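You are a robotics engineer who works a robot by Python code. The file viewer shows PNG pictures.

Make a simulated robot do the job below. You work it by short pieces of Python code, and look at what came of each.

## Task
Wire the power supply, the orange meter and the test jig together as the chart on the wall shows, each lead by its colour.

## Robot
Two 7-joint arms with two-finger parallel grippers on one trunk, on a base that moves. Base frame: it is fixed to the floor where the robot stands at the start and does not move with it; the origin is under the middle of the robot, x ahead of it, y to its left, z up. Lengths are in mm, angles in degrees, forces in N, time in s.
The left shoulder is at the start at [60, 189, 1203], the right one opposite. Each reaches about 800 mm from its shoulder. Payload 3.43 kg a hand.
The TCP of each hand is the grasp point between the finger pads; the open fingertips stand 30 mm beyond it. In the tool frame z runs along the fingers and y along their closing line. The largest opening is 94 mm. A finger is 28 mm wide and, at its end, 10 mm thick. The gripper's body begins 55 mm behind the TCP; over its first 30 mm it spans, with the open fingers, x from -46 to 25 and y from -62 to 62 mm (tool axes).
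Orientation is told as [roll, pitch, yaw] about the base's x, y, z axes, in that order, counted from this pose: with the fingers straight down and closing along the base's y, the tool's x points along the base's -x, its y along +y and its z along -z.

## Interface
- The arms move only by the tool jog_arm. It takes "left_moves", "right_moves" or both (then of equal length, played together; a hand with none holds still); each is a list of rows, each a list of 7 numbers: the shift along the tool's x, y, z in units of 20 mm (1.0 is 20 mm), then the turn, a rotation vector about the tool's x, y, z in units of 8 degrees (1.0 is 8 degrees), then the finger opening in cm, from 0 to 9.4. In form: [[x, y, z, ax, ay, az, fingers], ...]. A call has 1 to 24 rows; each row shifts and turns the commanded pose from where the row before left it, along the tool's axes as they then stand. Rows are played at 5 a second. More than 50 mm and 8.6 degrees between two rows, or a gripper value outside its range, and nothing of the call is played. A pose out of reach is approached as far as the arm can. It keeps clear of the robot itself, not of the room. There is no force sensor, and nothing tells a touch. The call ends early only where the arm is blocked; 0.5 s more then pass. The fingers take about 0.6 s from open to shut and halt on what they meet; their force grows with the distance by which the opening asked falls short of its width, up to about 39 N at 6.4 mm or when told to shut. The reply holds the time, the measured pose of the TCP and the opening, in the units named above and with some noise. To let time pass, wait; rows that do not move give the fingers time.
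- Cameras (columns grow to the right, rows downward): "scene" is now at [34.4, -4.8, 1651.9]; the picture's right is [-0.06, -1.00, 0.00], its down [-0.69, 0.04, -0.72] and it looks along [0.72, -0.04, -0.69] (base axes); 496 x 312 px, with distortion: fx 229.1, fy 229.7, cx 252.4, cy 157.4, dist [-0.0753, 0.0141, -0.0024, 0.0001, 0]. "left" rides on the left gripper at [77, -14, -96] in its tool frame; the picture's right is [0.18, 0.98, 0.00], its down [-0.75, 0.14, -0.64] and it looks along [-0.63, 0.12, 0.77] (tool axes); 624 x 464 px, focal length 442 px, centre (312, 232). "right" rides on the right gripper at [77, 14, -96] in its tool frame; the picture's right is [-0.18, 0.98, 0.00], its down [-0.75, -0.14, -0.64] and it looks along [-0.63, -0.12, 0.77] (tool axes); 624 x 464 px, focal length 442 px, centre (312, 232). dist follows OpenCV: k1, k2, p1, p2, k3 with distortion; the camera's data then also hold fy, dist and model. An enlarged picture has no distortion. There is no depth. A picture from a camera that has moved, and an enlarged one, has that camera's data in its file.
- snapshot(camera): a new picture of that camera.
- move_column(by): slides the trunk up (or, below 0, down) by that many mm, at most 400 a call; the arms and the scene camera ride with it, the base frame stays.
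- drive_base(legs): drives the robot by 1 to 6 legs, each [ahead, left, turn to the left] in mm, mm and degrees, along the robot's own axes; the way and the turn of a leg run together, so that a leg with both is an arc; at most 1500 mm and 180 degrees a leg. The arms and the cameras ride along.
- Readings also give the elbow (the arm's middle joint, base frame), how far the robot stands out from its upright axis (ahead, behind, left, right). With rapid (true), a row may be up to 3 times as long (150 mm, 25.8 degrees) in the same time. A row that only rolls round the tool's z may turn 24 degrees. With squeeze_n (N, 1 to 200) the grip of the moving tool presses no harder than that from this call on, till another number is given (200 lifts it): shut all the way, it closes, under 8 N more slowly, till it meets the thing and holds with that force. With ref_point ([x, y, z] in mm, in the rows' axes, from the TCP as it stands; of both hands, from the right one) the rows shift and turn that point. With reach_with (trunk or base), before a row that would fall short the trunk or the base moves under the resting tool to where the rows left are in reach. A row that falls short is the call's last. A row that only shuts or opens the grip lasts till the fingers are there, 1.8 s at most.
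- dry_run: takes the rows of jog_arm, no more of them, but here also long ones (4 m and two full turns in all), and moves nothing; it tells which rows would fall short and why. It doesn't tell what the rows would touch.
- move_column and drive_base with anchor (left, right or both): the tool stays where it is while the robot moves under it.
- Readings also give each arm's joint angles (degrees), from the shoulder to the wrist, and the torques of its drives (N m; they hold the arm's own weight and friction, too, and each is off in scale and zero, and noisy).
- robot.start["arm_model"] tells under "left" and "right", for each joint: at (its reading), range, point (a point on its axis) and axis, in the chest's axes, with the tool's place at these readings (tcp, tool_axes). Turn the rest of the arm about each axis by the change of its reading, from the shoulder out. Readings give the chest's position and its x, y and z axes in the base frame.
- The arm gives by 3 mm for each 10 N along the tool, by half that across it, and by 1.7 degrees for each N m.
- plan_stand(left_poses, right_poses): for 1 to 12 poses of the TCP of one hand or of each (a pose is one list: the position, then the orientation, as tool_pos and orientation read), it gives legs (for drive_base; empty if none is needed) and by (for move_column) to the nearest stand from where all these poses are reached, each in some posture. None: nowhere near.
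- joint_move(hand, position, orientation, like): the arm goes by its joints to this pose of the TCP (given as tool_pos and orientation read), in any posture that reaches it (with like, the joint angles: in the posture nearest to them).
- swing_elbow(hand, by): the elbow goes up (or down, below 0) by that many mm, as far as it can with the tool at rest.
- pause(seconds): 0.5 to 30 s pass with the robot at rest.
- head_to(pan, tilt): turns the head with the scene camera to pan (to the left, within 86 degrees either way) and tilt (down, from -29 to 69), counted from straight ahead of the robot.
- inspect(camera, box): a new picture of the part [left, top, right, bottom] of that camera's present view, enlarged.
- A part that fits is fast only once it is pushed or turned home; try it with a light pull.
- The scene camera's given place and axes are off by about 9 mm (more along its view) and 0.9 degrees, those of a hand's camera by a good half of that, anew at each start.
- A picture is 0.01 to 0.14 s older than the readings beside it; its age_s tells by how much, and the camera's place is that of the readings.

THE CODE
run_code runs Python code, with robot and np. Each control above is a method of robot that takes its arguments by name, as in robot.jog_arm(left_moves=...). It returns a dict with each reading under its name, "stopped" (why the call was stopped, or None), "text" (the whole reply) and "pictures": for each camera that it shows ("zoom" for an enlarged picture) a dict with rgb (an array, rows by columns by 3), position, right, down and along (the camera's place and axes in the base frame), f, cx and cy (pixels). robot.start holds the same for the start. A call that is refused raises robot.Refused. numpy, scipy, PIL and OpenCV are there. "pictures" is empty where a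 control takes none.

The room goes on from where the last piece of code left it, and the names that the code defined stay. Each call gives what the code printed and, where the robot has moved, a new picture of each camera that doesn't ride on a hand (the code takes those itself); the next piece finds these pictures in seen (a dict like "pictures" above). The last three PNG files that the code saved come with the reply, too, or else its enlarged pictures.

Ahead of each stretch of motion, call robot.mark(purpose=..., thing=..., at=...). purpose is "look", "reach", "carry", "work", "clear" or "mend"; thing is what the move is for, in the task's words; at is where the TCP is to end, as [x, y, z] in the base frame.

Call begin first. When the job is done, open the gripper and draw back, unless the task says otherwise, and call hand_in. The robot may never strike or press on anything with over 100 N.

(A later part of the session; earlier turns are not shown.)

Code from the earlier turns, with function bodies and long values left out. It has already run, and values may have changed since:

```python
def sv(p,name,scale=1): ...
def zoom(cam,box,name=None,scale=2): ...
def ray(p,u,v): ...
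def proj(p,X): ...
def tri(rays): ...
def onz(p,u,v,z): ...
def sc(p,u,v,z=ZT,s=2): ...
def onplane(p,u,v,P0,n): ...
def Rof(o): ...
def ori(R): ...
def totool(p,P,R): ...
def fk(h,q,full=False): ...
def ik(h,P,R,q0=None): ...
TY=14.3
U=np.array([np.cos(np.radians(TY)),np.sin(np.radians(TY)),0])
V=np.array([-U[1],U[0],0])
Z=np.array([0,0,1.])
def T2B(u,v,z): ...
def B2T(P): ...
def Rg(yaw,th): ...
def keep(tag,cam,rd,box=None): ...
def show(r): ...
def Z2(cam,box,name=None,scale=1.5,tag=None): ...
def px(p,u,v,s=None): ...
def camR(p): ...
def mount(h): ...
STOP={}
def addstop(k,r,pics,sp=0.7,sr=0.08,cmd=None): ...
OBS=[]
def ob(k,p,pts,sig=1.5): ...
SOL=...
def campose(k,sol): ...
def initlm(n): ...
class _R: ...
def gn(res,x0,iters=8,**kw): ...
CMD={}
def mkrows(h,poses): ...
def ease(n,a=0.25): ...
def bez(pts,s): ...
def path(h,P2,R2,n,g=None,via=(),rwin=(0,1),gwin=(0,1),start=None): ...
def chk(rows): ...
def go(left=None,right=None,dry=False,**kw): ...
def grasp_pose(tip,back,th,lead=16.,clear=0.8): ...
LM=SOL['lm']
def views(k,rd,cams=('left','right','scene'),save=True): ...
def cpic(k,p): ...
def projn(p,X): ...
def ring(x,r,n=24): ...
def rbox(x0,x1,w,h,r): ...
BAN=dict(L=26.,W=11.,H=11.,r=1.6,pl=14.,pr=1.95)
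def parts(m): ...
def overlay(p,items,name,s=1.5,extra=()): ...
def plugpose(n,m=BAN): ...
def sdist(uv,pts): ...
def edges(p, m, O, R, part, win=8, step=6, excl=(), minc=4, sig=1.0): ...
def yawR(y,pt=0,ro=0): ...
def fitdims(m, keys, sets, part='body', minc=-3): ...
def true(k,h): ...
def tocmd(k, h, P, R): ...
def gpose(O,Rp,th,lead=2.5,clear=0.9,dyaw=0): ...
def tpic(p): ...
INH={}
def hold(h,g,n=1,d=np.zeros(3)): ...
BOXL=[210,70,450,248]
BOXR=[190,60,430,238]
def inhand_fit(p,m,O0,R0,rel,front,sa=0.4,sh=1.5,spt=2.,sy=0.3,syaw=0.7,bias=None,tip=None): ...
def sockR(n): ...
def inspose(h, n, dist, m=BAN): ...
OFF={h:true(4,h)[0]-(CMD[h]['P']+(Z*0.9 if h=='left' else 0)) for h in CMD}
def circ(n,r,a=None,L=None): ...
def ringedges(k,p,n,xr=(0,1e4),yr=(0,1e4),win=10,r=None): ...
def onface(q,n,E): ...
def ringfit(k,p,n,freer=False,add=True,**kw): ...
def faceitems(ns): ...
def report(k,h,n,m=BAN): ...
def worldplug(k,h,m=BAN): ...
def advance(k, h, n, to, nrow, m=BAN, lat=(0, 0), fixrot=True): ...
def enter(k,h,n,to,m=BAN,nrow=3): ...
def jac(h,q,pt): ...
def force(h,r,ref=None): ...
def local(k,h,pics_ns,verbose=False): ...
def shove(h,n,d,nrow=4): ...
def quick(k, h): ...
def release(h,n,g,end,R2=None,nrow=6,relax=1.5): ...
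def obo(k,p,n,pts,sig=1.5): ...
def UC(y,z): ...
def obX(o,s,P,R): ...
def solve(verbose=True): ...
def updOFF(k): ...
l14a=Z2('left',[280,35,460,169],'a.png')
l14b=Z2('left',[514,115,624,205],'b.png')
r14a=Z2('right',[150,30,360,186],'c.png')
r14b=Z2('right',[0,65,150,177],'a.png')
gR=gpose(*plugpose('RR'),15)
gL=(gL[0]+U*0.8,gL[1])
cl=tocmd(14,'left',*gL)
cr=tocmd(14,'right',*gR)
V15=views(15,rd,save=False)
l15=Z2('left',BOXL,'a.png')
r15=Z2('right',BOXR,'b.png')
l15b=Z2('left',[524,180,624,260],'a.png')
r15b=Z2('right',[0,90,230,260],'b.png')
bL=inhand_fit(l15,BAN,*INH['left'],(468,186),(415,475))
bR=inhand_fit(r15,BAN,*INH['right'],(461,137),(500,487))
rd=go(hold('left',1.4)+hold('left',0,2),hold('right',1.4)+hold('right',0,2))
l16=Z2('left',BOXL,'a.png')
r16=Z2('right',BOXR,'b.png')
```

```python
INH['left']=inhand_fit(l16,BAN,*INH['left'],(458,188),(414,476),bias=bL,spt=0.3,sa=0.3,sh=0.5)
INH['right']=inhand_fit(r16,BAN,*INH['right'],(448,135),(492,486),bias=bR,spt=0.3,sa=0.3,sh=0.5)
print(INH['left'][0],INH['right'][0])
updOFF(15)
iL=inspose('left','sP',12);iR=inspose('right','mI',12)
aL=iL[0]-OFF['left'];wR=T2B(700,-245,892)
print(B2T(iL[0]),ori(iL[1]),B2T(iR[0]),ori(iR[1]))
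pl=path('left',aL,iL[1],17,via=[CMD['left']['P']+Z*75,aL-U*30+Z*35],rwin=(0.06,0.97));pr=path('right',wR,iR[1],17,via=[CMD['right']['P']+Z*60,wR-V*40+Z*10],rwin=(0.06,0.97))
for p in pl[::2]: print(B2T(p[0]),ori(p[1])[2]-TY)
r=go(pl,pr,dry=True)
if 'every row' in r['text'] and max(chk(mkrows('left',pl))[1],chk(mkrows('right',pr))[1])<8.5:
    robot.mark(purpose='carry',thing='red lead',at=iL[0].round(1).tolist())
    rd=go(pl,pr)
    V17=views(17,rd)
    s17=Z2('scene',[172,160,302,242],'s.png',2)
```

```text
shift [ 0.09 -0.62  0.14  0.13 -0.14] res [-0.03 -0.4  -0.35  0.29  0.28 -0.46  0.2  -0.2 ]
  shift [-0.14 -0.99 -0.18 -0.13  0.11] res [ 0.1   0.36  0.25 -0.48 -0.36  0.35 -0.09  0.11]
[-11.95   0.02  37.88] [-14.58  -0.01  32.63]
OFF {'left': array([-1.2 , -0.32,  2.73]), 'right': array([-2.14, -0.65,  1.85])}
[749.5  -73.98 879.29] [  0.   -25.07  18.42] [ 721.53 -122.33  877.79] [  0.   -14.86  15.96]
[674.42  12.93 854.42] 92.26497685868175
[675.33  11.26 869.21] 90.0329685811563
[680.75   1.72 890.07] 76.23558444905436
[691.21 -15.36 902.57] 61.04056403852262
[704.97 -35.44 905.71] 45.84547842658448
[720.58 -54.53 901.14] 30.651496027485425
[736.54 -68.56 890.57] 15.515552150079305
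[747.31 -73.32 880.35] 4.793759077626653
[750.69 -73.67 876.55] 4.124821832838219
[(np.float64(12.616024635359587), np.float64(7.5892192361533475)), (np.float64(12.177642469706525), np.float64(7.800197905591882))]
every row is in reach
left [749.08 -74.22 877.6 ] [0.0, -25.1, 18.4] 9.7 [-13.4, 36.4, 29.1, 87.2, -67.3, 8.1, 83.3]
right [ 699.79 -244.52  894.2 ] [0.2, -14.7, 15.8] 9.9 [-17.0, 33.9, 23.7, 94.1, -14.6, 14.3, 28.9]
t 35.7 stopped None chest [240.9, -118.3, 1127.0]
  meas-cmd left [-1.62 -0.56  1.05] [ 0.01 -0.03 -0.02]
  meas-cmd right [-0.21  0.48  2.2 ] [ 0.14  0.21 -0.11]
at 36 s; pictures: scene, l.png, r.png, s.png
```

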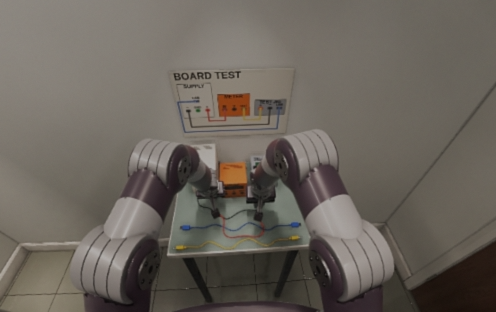

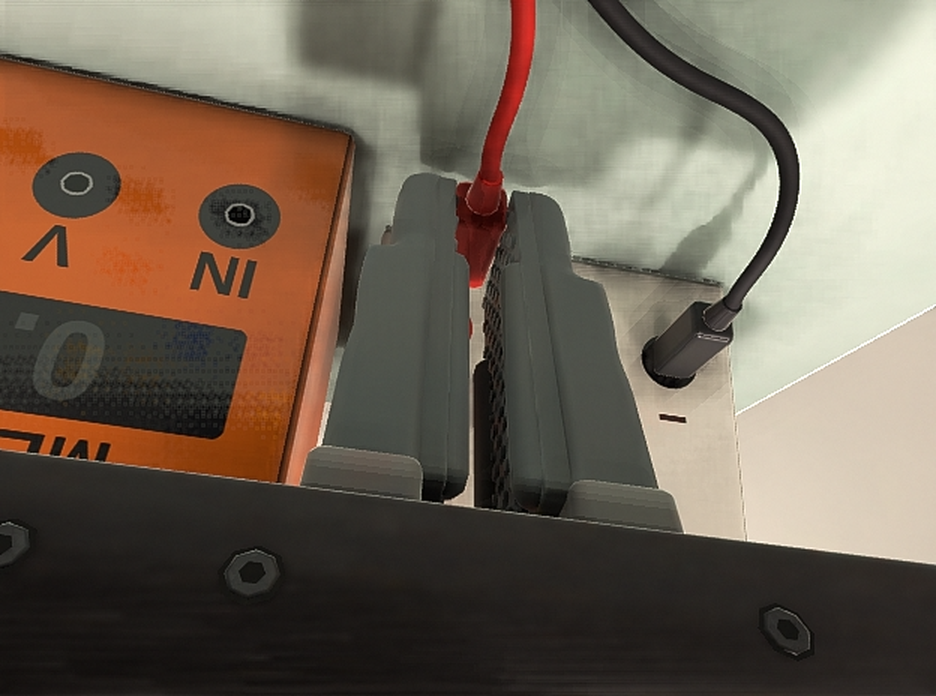

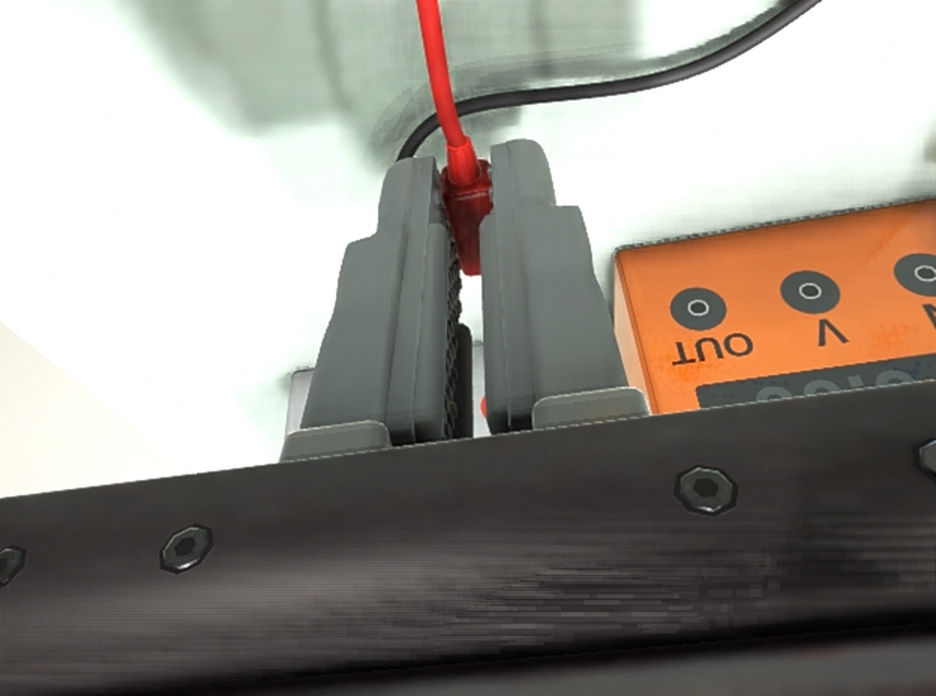

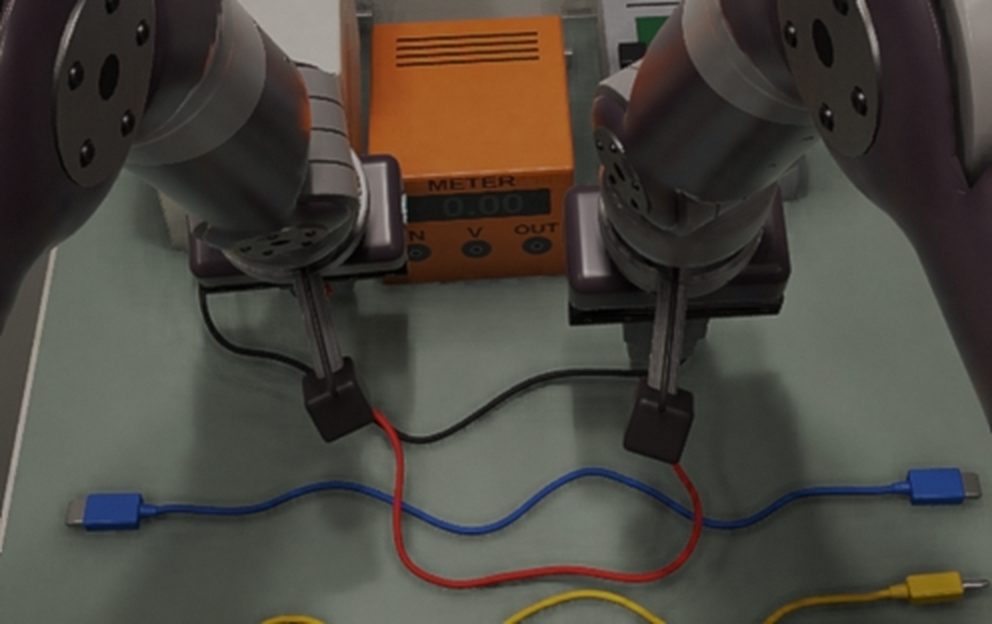

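```python
l17a=Z2('left',[10,70,210,219]);l17b=Z2('left',[300,180,480,314],'a.png');r17a=Z2('right',[434,130,624,271],'b.png');l17=Z2('left',BOXL,'c.png')
ringfit(17,l17a,'mI',win=12);ringfit(17,l17a,'mV',win=12)
for n in('mO','mV','mI'): ringfit(17,r17a,n,win=14)
s=solve(False)
report(17,'left','sP')
```

```text
mI n 120 / 120 off [-0.6   0.21] sd [0.05 0.05] px [702.39 345.05]
mV n 120 / 120 off [-0.34  0.24] sd [0.05 0.05] px [195.18 247.8 ]
mO n 120 / 120 off [-0.38  1.04] sd [0.05 0.05] px [154.44 373.94]
mV n 120 / 120 off [-0.58  0.96] sd [0.05 0.05] px [521.91 318.64]
mI n 69 / 69 off [-0.88  0.86] sd [0.07 0.06] px [902.22 261.35]
left sP tip (along,left,up) [-12.63   0.03  -1.6 ] yaw,pitch,roll [-0.16  0.06  0.21]
at 36 s; pictures: a.png, b.png, c.png
```

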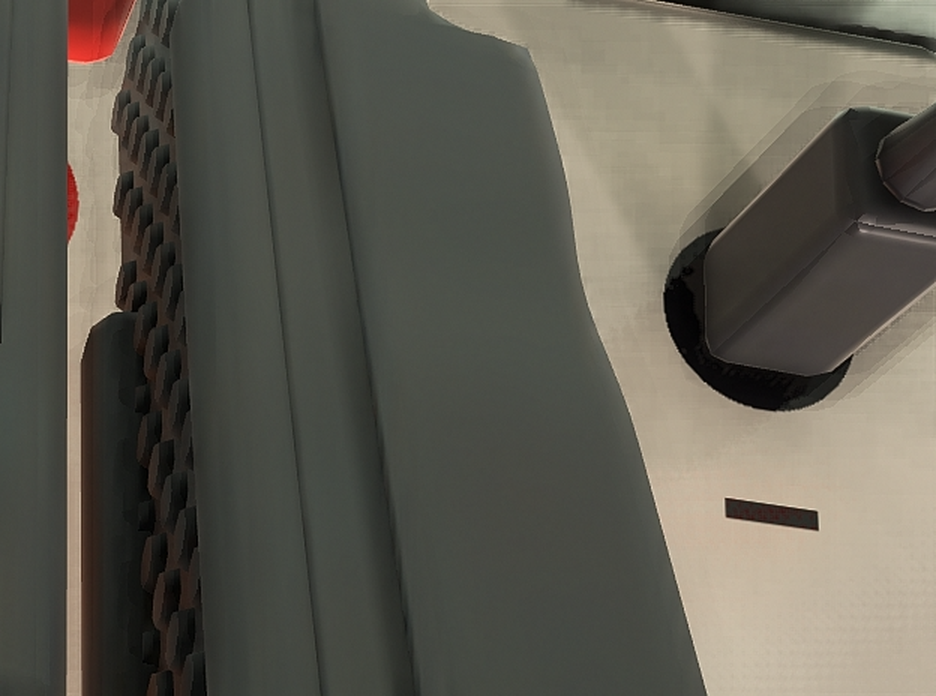

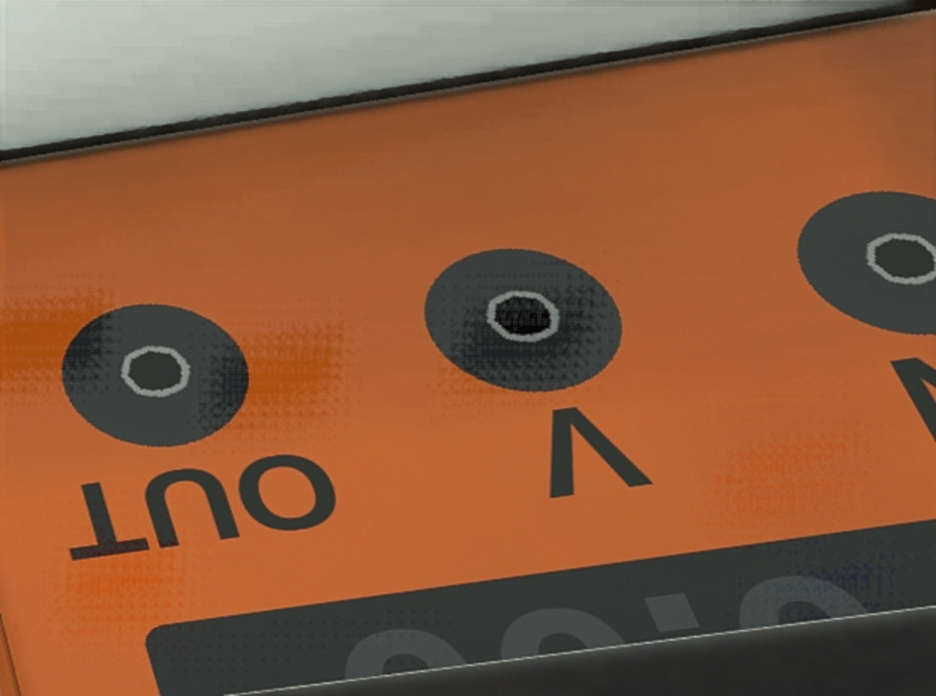

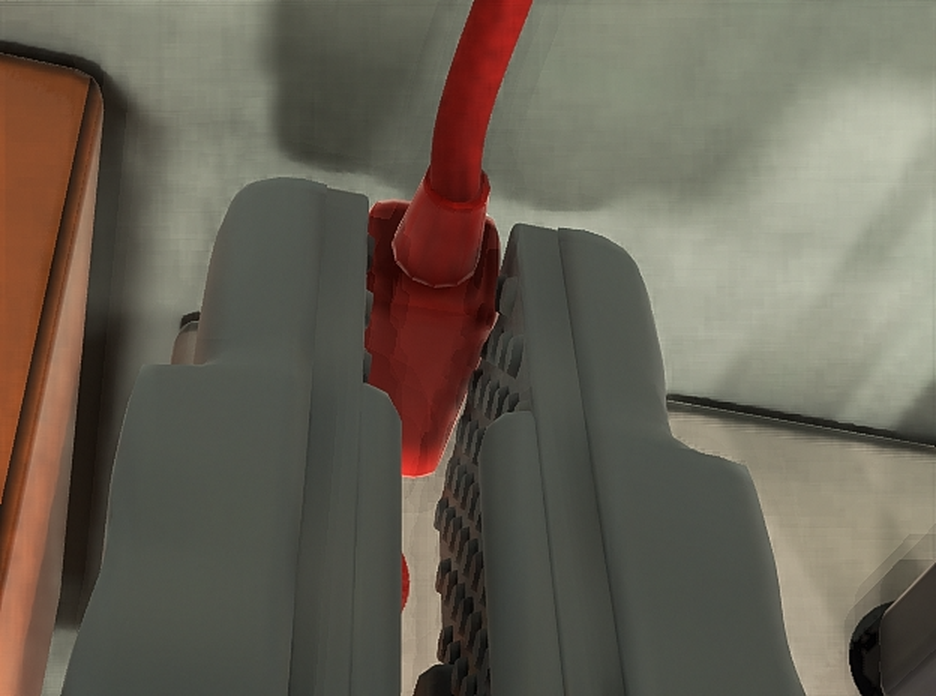

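```python
ringfit(17,l17b,'sM',win=6,yr=(245,1000));ringfit(17,l17b,'sP',win=4,xr=(69,100))
s=solve(False)
TQREF={h:np.array(rd[h+'_joint torques']) for h in CMD}
robot.mark(purpose='carry',thing='red lead',at=inspose('left','sP',1)[0].round(1).tolist())
rd=go(advance(17,'left','sP',-1.2,5))
V18=views(18,rd,save=False)
l18a=Z2('left',[0,40,210,196],'b.png');l18b=Z2('left',[300,165,490,306],'a.png')
ringfit(18,l18a,'mI',win=14);ringfit(18,l18a,'mV',win=14);quick(18,'left')
ringfit(18,l18b,'sM',win=6,yr=(250,1000));quick(18,'left');report(18,'left','sP');force('left',rd)
```

```text
sM n 68 / 72 off [-0.47  0.07] sd [0.06 0.07] px [759.1 318. ]
sP n 15 / 15 off [-0.22 -0.03] sd [0.12 0.19] px [-23.79 195.19]
left sP tip (along,left,up) [-12.98   0.18  -1.44] yaw,pitch,roll [-0.08  0.06  0.19]
left [761.06 -74.59 879.1 ] [0.0, -25.1, 18.4] 9.7 [-12.9, 41.7, 20.5, 89.7, -61.9, 8.3, 77.3]
right [ 699.74 -244.72  894.3 ] [0.2, -14.7, 15.8] 9.9 [-17.0, 33.8, 23.7, 94.1, -14.6, 14.3, 28.9]
t 37.2 stopped None chest [240.9, -118.3, 1127.0]
  meas-cmd left [-1.4  -1.59  1.11] [ 0.01 -0.03 -0.02]
  meas-cmd right [-0.26  0.28  2.3 ] [ 0.14  0.21 -0.11]
mI n 60 / 106 off [-0.99 -0.29] sd [0.09 0.06] px [706.07 320.57]
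mV n 64 / 90 off [-1.25 -0.3 ] sd [0.06 0.07] px [179.8  213.26]
sM n 59 / 64 off [-0.18  0.01] sd [0.06 0.09] px [793.79 288.29]
left sP tip (along,left,up) [-0.35 -0.31  0.99] yaw,pitch,roll [-0.03  0.05  0.19]
left push (fwd,left,up) N [ 0.31 -0.03 -0.06] res [ 0.14 -0.27  0.3  -0.04 -0.   -0.01  0.01]
at 37 s; pictures: scene, b.png, a.png
```

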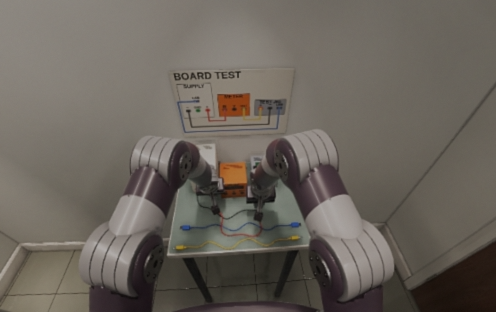

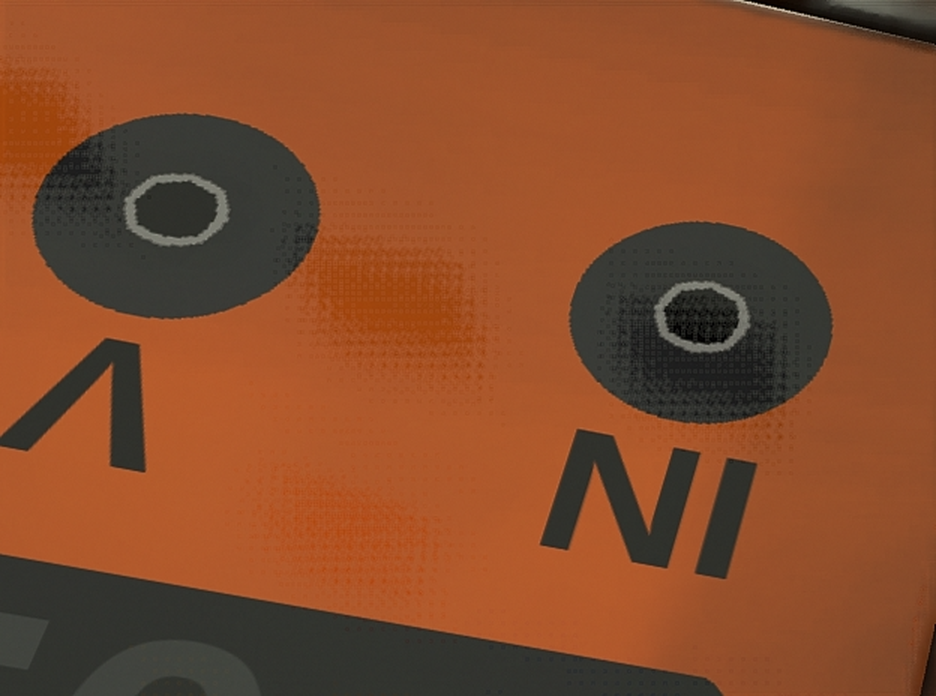

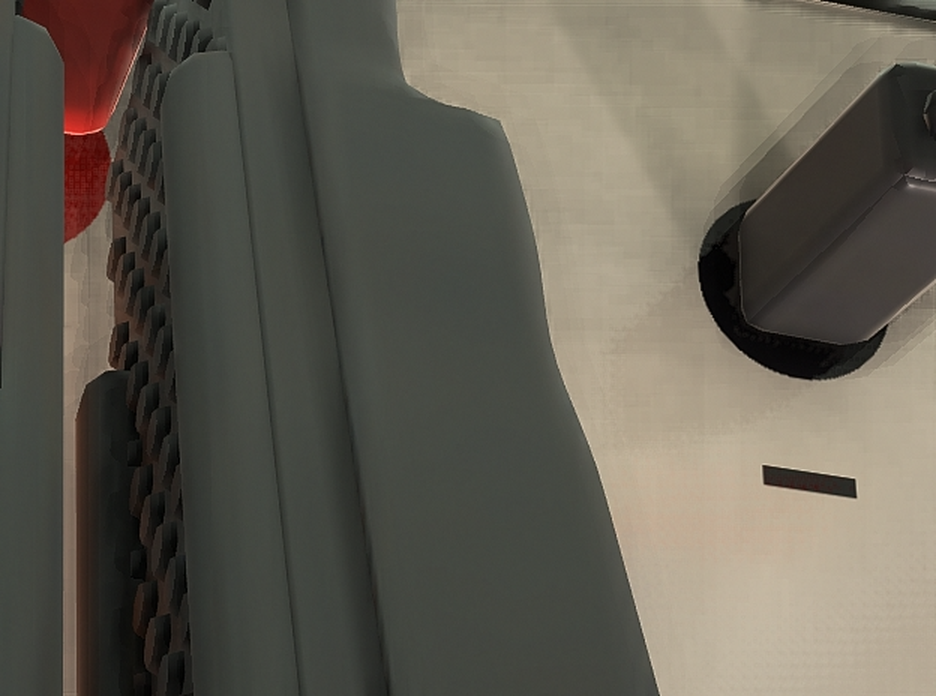

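```python
import io,contextlib
def quick(k,h):
    key=(k,h);os_=[o for o in OBS if o['k']==key and o['n'][0]!='f'];st=STOP[key]
    def res(x):
        SOL['pose'][key]=x;C,Rc,_,_=campose(key,SOL);out=[x/np.array([st['sp']]*3+[st['sr']]*3)]
        for o in os_:
            d=Rc.T@(LM[o['n']]+o.get('off',0)-C);out.append((d[:2]/d[2]-o['xy'])/np.hypot(o['sig'],0.08/d[2]))
        return np.concatenate(out)
    r=gn(res,np.zeros(6));SOL['pose'][key]=r.x;return r.fun
def locate(k,h,items,nwide=1):
    with contextlib.redirect_stdout(io.StringIO()):
        for p,n,kw in items[:nwide]: ringfit(k,p,n,**{**kw,'win':26})
        quick(k,h)
        for p,n,kw in items: ringfit(k,p,n,**{'win':10,**kw})
        quick(k,h)
    for p,n,kw in items: ringfit(k,p,n,**{'win':5,**kw})
    print('res',quick(k,h))
locate(18,'left',[(l18a,'mI',{}),(l18a,'mV',{}),(l18b,'sM',dict(yr=(225,1000),win=6)),(l18b,'sP',dict(xr=(67,112),yr=(190,300),win=5))],2)
report(18,'left','sP')
```

```text
mI n 74 / 120 off [ 0.01 -0.07] sd [0.06 0.07] px [704.66 319.47]
mV n 113 / 120 off [-0.02  0.04] sd [0.05 0.05] px [178.88 213.78]
sM n 63 / 68 off [-0.01  0.02] sd [0.06 0.08] px [793.38 288.26]
sP n 12 / 13 off [-0.02 -0.  ] sd [0.16 0.22] px [  8.76 160.5 ]
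res [ 0.32  1.54 -0.15  0.04  0.03  0.22 -0.35  0.51  0.36 -0.29  0.07 -0.15  0.07  0.  ]
left sP tip (along,left,up) [-0.33 -0.26  0.98] yaw,pitch,roll [-0.04  0.05  0.19]
at 37 s; pictures: none, as the robot has not moved
```

```python
for k,p,n in((18,l18a,'mI'),(18,l18a,'mV'),(17,l17a,'mI'),(17,l17a,'mV'),(17,r17a,'mO'),(17,r17a,'mV')): ringfit(k,p,n,True,False,win=8)
overlay(cpic(18,l18a),[],'a.png',extra=faceitems(['mI','mV']));overlay(cpic(18,l18b),[worldplug(18,'left')],'b.png',extra=faceitems(['sP','sM']))
```

```text
mI n 120 / 120 off [-0.06  0.02  8.13] sd [0.05 0.05] px [703.05 320.31]
mV n 120 / 120 off [-0.02  0.04  8.05] sd [0.05 0.05] px [178.88 213.71]
mI n 120 / 120 off [-0.02  0.01  8.13] sd [0.05 0.05] px [701.98 345.2 ]
mV n 120 / 120 off [0.01 0.   8.05] sd [0.05 0.05] px [195.23 247.82]
mO n 120 / 120 off [0.   0.03 8.06] sd [0.05 0.05] px [154.46 373.95]
mV n 120 / 120 off [0.03 0.01 8.04] sd [0.05 0.05] px [521.97 318.66]
at 37 s; pictures: a.png, b.png
```

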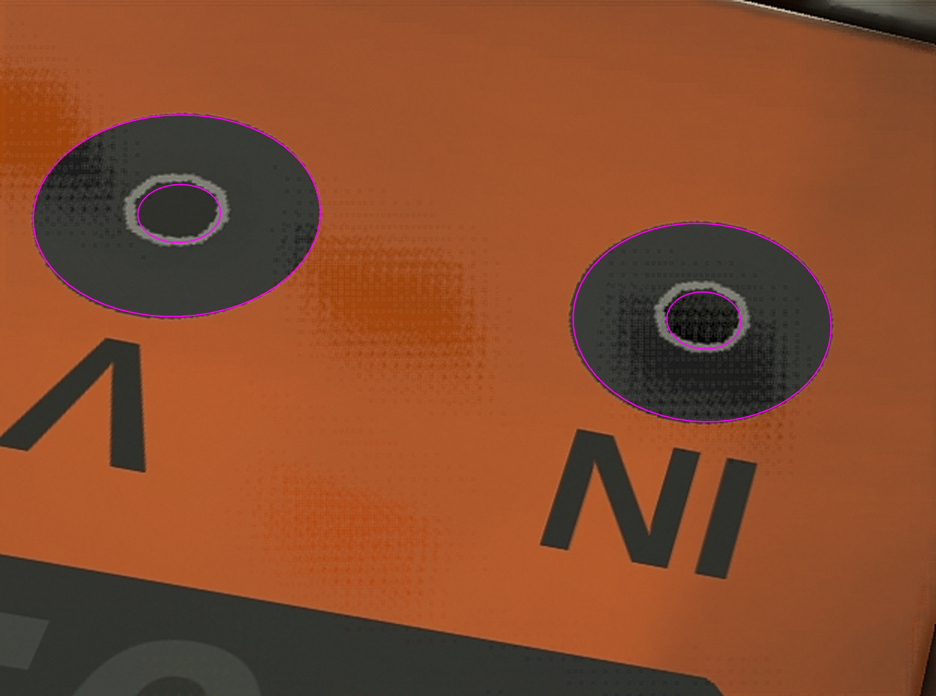

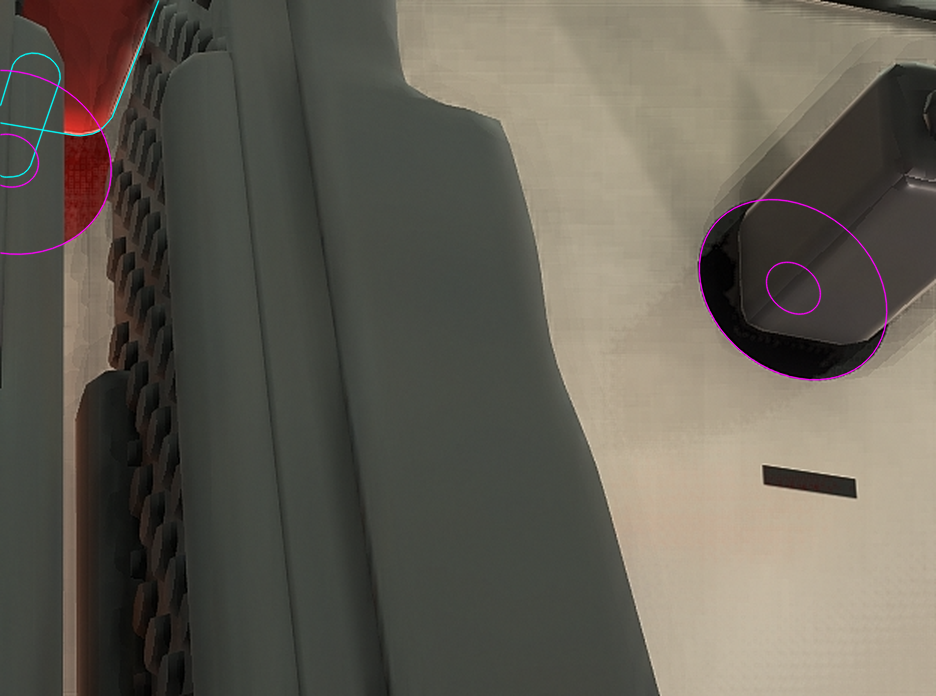

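```python
RR_=8.06
robot.mark(purpose='work',thing='red lead',at=inspose('left','sP',-14)[0].round(1).tolist())
p=enter(18,'left','sP',4);p=[(a+Z*0.3,b,c) for a,b,c in p]
rd=go(p)
V19=views(19,rd,save=False)
l19a=Z2('left',[0,25,210,181]);l19b=Z2('left',[300,155,490,296],'a.png')
locate(19,'left',[(l19a,'mI',{}),(l19a,'mV',{}),(l19b,'sM',dict(yr=(235,1000),win=6))],2);report(19,'left','sP');force('left',rd)
```

```text
left sP tip (along,left,up) [-0.33 -0.26  0.98] yaw,pitch,roll [-0.04  0.05  0.19]
left [764.17 -72.91 879.2 ] [0.0, -24.9, 18.5] 9.7 [-12.6, 43.4, 18.0, 90.3, -60.0, 8.3, 75.2]
right [ 699.74 -244.72  894.3 ] [0.2, -14.7, 15.8] 9.9 [-16.9, 33.8, 23.7, 94.1, -14.6, 14.3, 28.9]
t 38.5 stopped None chest [240.9, -118.4, 1127.1]
  meas-cmd left [-2.6  -0.47  1.89] [-0.05  0.16  0.08]
  meas-cmd right [-0.26  0.28  2.3 ] [ 0.14  0.21 -0.11]
mI n 119 / 120 off [-0.03 -0.  ] sd [0.05 0.05] px [683.67 361.65]
mV n 103 / 104 off [0.01 0.03] sd [0.06 0.05] px [142.07 250.86]
sM n 79 / 83 off [ 0.02 -0.03] sd [0.06 0.06] px [810.63 328.99]
res [ 0.11  0.39 -0.14  0.34  0.02 -0.34  0.24  0.05 -0.06 -0.22 -0.15  0.18]
left sP tip (along,left,up) [ 3.3   0.25 -0.18] yaw,pitch,roll [-0.05 -0.11  0.22]
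left push (fwd,left,up) N [0.49 0.5  1.29] res [ 0.22 -0.44  0.49 -0.07  0.01 -0.02  0.  ]
at 38 s; pictures: scene, a.png
```

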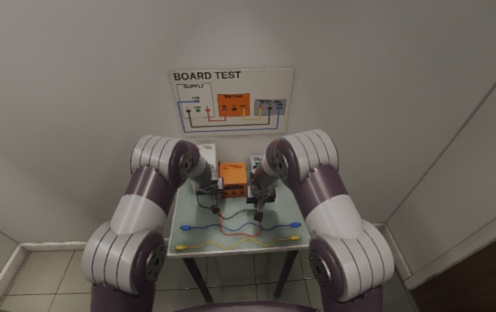

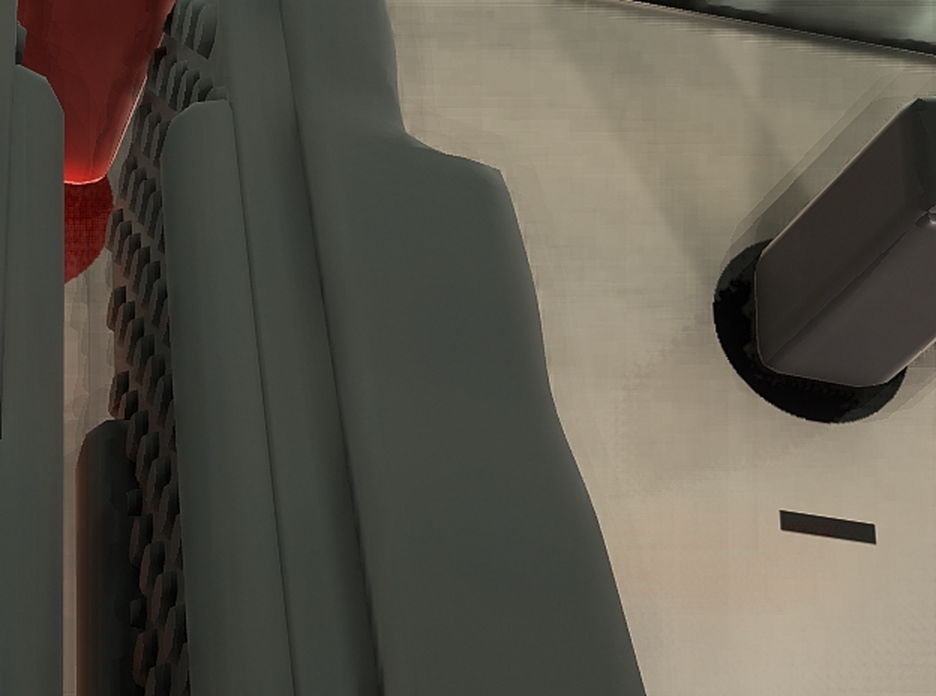

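```python
rd=go(shove('left','sP',[18,0,0],6))
V20=views(20,rd,save=False)
l20a=Z2('left',[0,0,210,156]);l20b=Z2('left',[300,135,500,284]);l20=Z2('left',BOXL)
locate(20,'left',[(l20a,'mI',{}),(l20b,'sM',dict(yr=(255,1000),win=6))],1);report(20,'left','sP');force('left',rd)
overlay(cpic(20,l20),[worldplug(20,'left')],'a.png',extra=faceitems(['sP']));overlay(cpic(20,l20b),[(BAN,LM['sM'],sockR('sM'))],'b.png',extra=faceitems(['sP','sM']))
```

```text
left [776.32 -72.19 879.5 ] [-0.1, -24.4, 18.5] 9.7 [-11.9, 50.7, 6.6, 93.1, -47.5, 8.9, 62.1]
right [ 697.45 -245.58  893.4 ] [0.3, -14.8, 15.8] 9.9 [-16.9, 34.1, 23.6, 93.9, -14.4, 14.5, 28.6]
t 39.9 stopped None chest [237.7, -118.6, 1126.1]
  meas-cmd left [-8.4  -1.04  2.19] [-0.3   0.61  0.03]
  meas-cmd right [-2.55 -0.58  1.4 ] [ 0.26  0.14 -0.09]
mI n 120 / 120 off [0.01 0.04] sd [0.05 0.05] px [657.3  342.93]
sM n 74 / 77 off [ 0.01 -0.05] sd [0.07 0.07] px [837.81 343.84]
res [ 0.   -0.87  0.26  0.4   0.   -0.37 -0.   -0.33 -0.11  0.35]
left sP tip (along,left,up) [14.29  0.28 -0.29] yaw,pitch,roll [-0.12 -0.66  0.13]
left push (fwd,left,up) N [19.3   4.36 -4.09] res [ 1.82 -1.3   0.71  0.99  0.13 -0.21 -0.02]
at 40 s; pictures: scene, a.png, b.png
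```

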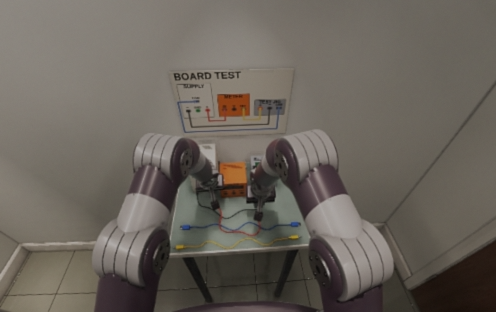

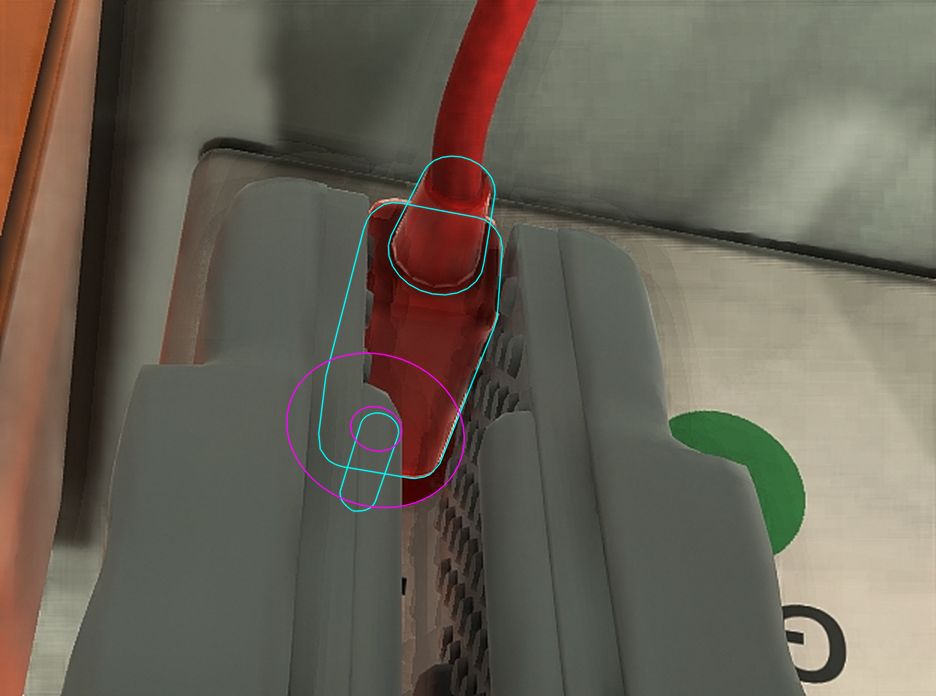

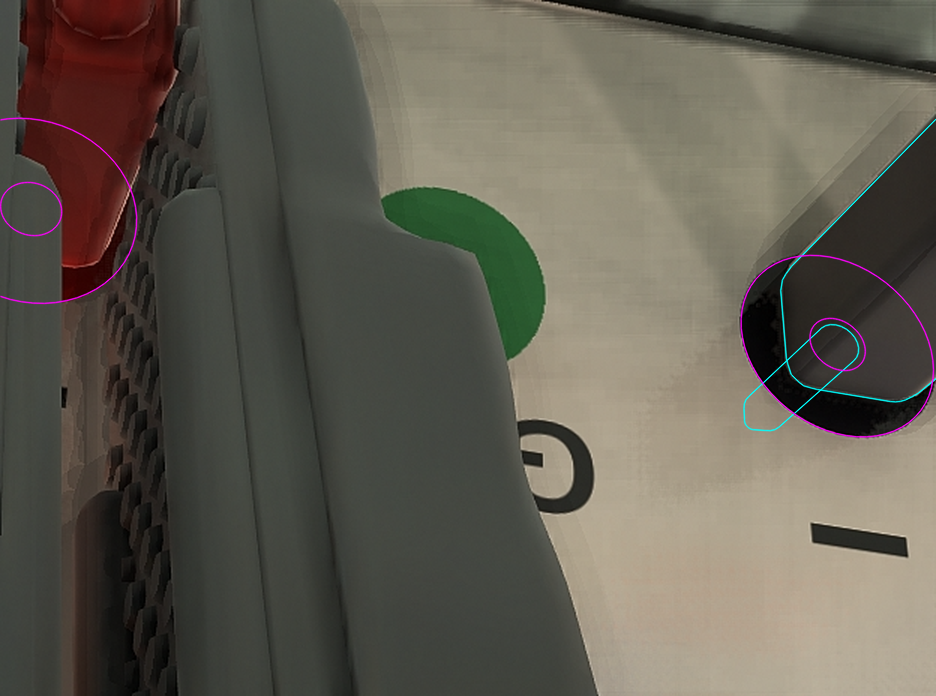

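```python
rd=go(shove('left','sP',[-8.6,0,0],3))
V21=views(21,rd,save=False)
l21a=Z2('left',[0,0,210,156]);l21b=Z2('left',[300,135,500,284],'a.png')
locate(21,'left',[(l21a,'mI',{}),(l21b,'sM',dict(yr=(255,1000),win=6))],1);report(21,'left','sP');force('left',rd)
OBS[:]=[o for o in OBS if o['k'][0] not in(20,21)]
```

```text
left [775.86 -72.38 879.1 ] [0.0, -25.2, 18.6] 9.7 [-12.4, 46.7, 13.4, 90.6, -56.0, 8.7, 71.0]
right [ 699.08 -244.45  892.5 ] [0.3, -14.7, 15.9] 9.9 [-17.0, 33.8, 23.8, 94.2, -14.6, 14.3, 29.0]
t 41.3 stopped None chest [241.3, -116.1, 1126.5]
  meas-cmd left [-0.28 -0.62  1.79] [ 0.04 -0.12  0.18]
  meas-cmd right [-0.92  0.55  0.5 ] [0.23 0.23 0.01]
mI n 120 / 120 off [ 0.01 -0.02] sd [0.05 0.05] px [657.25 349.94]
sM n 75 / 77 off [0.   0.01] sd [0.06 0.07] px [836.71 345.17]
res [-0.05 -0.57 -0.45 -0.16  0.01  0.05 -0.05  0.03 -0.01 -0.12]
left sP tip (along,left,up) [14.25  0.27 -0.13] yaw,pitch,roll [0.05 0.16 0.23]
left push (fwd,left,up) N [-4.23 -2.44  3.66] res [ 0.13 -0.2   0.22 -0.04  0.02 -0.01 -0.06]
at 41 s; pictures: scene, a.png
```

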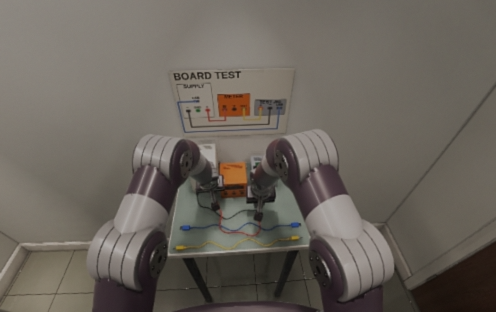

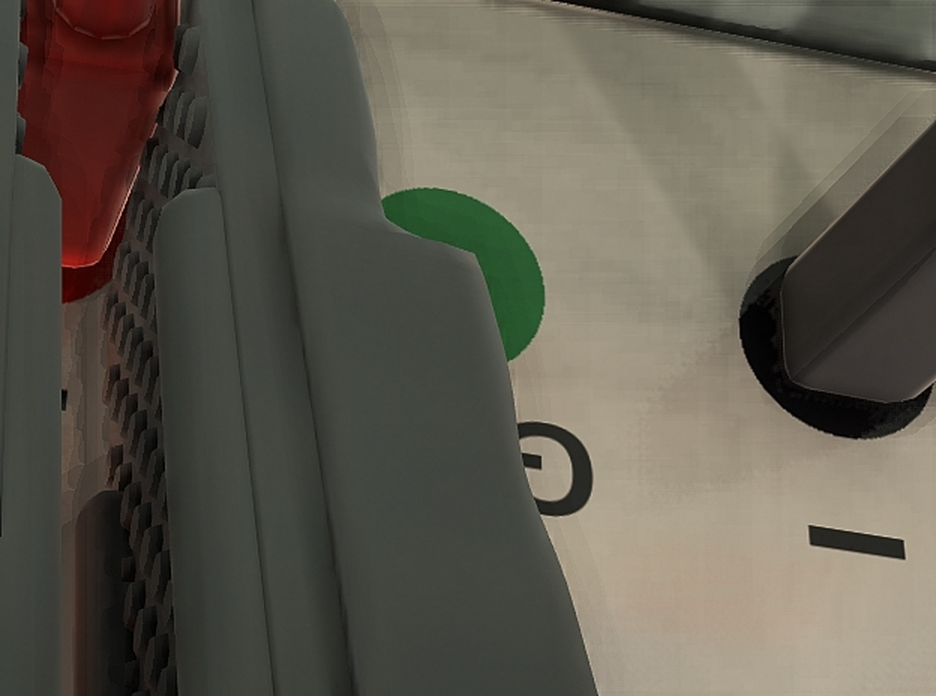

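```python
eL=T2B(672,42,915);RwL=Rg(TY+12,12)
Rs=sockR('sP');P0=CMD['left']['P']+Rs[:,0]*1.5;R0=CMD['left']['R']
pl=[(P0,R0,1.8)]*2+path('left',eL,RwL,11,via=[P0+Z*45-Rs[:,0]*14,P0+Z*45-Rs[:,0]*50+V*25],start=(P0,R0,1.8),rwin=(0.35,1))
OFF['right']=0.5*OFF['right']+0.5*(true(17,'right')[0]-CMD['right']['P'])
iR=inspose('right','mI',12);aR=iR[0]-OFF['right']
pr=hold('right',0,7)+path('right',aR,iR[1],9,via=[aR-U*22+Z*10-V*15])
for a,b in zip(pl+[pl[-1]]*3,pr): print(B2T(a[0]),B2T(b[0]))
r=go(pl,pr,dry=True)
if 'every row' in r['text']:
    robot.mark(purpose='carry',thing='red lead',at=iR[0].round(1).tolist())
    rd=go(pl,pr)
    V22=views(22,rd)
    s22=Z2('scene',[172,160,302,242],'s.png',2)
```

```text
[777.64 -71.66 877.31] [ 700. -245.  892.]
[777.64 -71.66 877.31] [ 700. -245.  892.]
[776.68 -71.69 880.22] [ 700. -245.  892.]
[773.43 -71.34 888.18] [ 700. -245.  892.]
[766.85 -69.17 898.95] [ 700. -245.  892.]
[757.71 -64.   907.81] [ 700. -245.  892.]
[746.7  -55.47 913.76] [ 700. -245.  892.]
[733.83 -43.08 917.2 ] [ 700.1  -238.02  891.62]
[719.13 -26.33 918.54] [ 700.68 -218.27  890.42]
[702.63  -4.73 918.18] [ 702.27 -192.37  888.5 ]
[686.28  19.21 916.74] [ 704.8  -170.14  886.36]
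[675.66  36.   915.47] [ 708.24 -151.98  884.03]
[672.  42. 915.] [ 712.59 -137.88  881.51]
[672.  42. 915.] [ 717.77 -127.96  878.85]
[672.  42. 915.] [ 721.78 -123.49  876.94]
[672.  42. 915.] [ 723.2  -122.41  876.29]
[(np.float64(29.01562842469555), np.float64(2.843829803064874)), (np.float64(26.018465530465093), np.float64(0.0017472263734273244))]
every row is in reach
left [669.63  43.24 917.7 ] [-0.2, -12.0, 26.2] 17.7 [3.1, 38.9, -0.8, 118.6, -8.9, 11.4, 17.5]
right [ 720.33 -123.45  876.7 ] [0.3, -14.7, 15.9] 9.9 [-30.5, 46.7, 19.2, 76.1, -15.9, 25.6, 42.4]
t 45.5 stopped None chest [241.2, -117.2, 1126.3]
  meas-cmd left [-2.37  1.24  2.7 ] [-0.18 -0.09 -0.14]
  meas-cmd right [-2.87 -1.04  0.41] [0.23 0.23 0.  ]
at 45 s; pictures: scene, l.png, r.png, s.png
```

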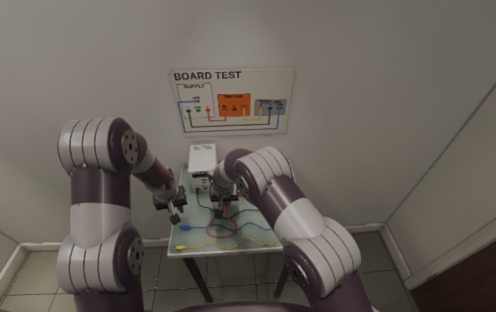

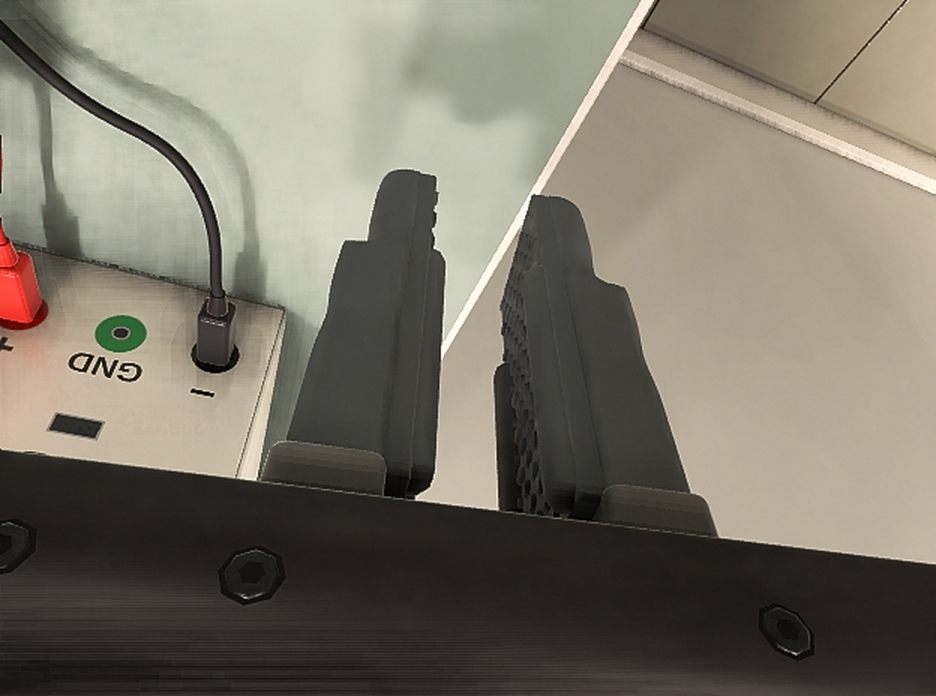

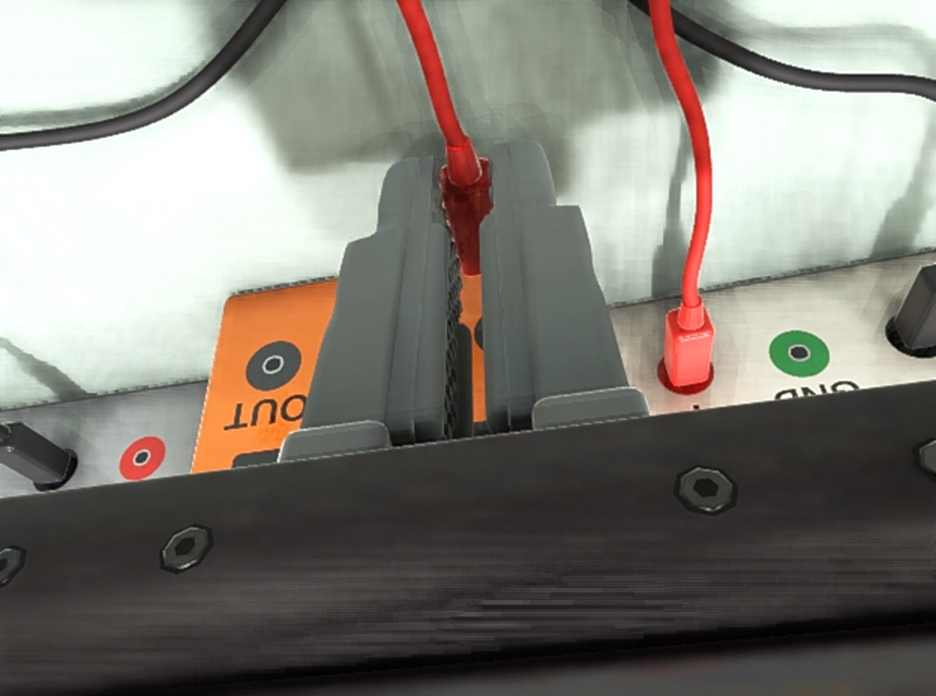

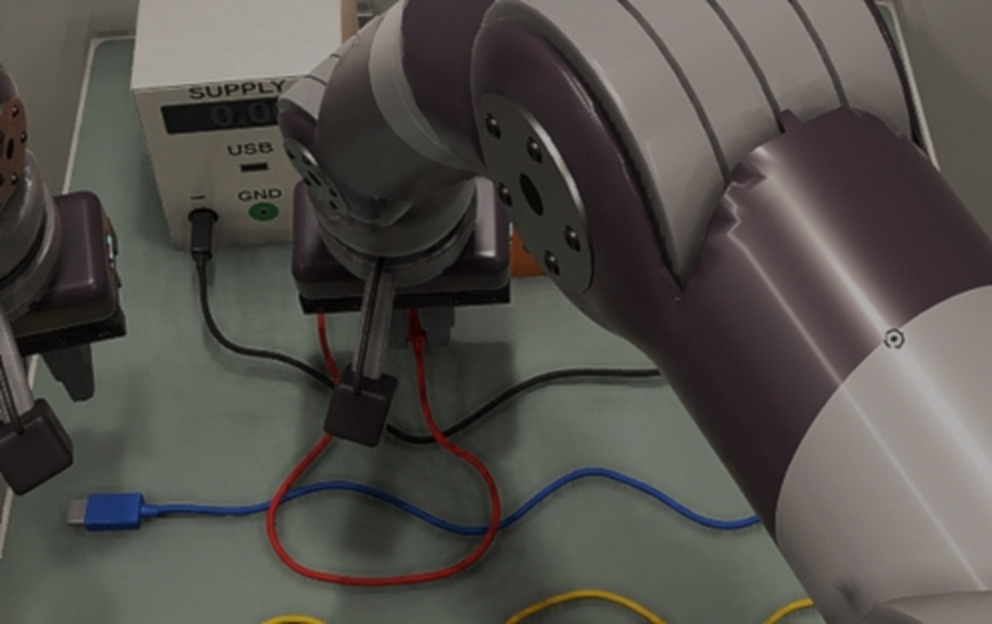

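```python
r22a=Z2('right',[65,195,235,331]);r22b=Z2('right',[420,170,600,304],'b.png');r22=Z2('right',BOXR,'a.png');l22a=Z2('left',[0,165,190,306],'c.png')
locate(22,'right',[(r22a,'mO',{}),(r22b,'sG',{}),(r22a,'jP',{})],2)
locate(22,'left',[(l22a,'sG',{})],1)
s=solve(False);report(22,'right','mI')
```

```text
mO n 120 / 120 off [-0.06 -0.06] sd [0.05 0.05] px [633.43 248.59]
sG n 120 / 120 off [0.01 0.01] sd [0.05 0.05] px [585.49 340.57]
jP n 115 / 120 off [0.11 0.05] sd [0.05 0.05] px [186.48 564.89]
res [-0.46 -1.33  0.04 -0.13  0.11 -0.93  0.54  0.33 -0.06 -0.07 -0.75 -0.34]
sG n 120 / 120 off [0. 0.] sd [0.05 0.05] px [397.9  283.28]
res [ 0.   -0.23 -0.01 -0.03  0.   -0.07 -0.03 -0.02]
right mI tip (along,left,up) [-13.28  -0.61  -0.62] yaw,pitch,roll [ 0.01 -0.15  0.05]
at 45 s; pictures: b.png, a.png, c.png
```

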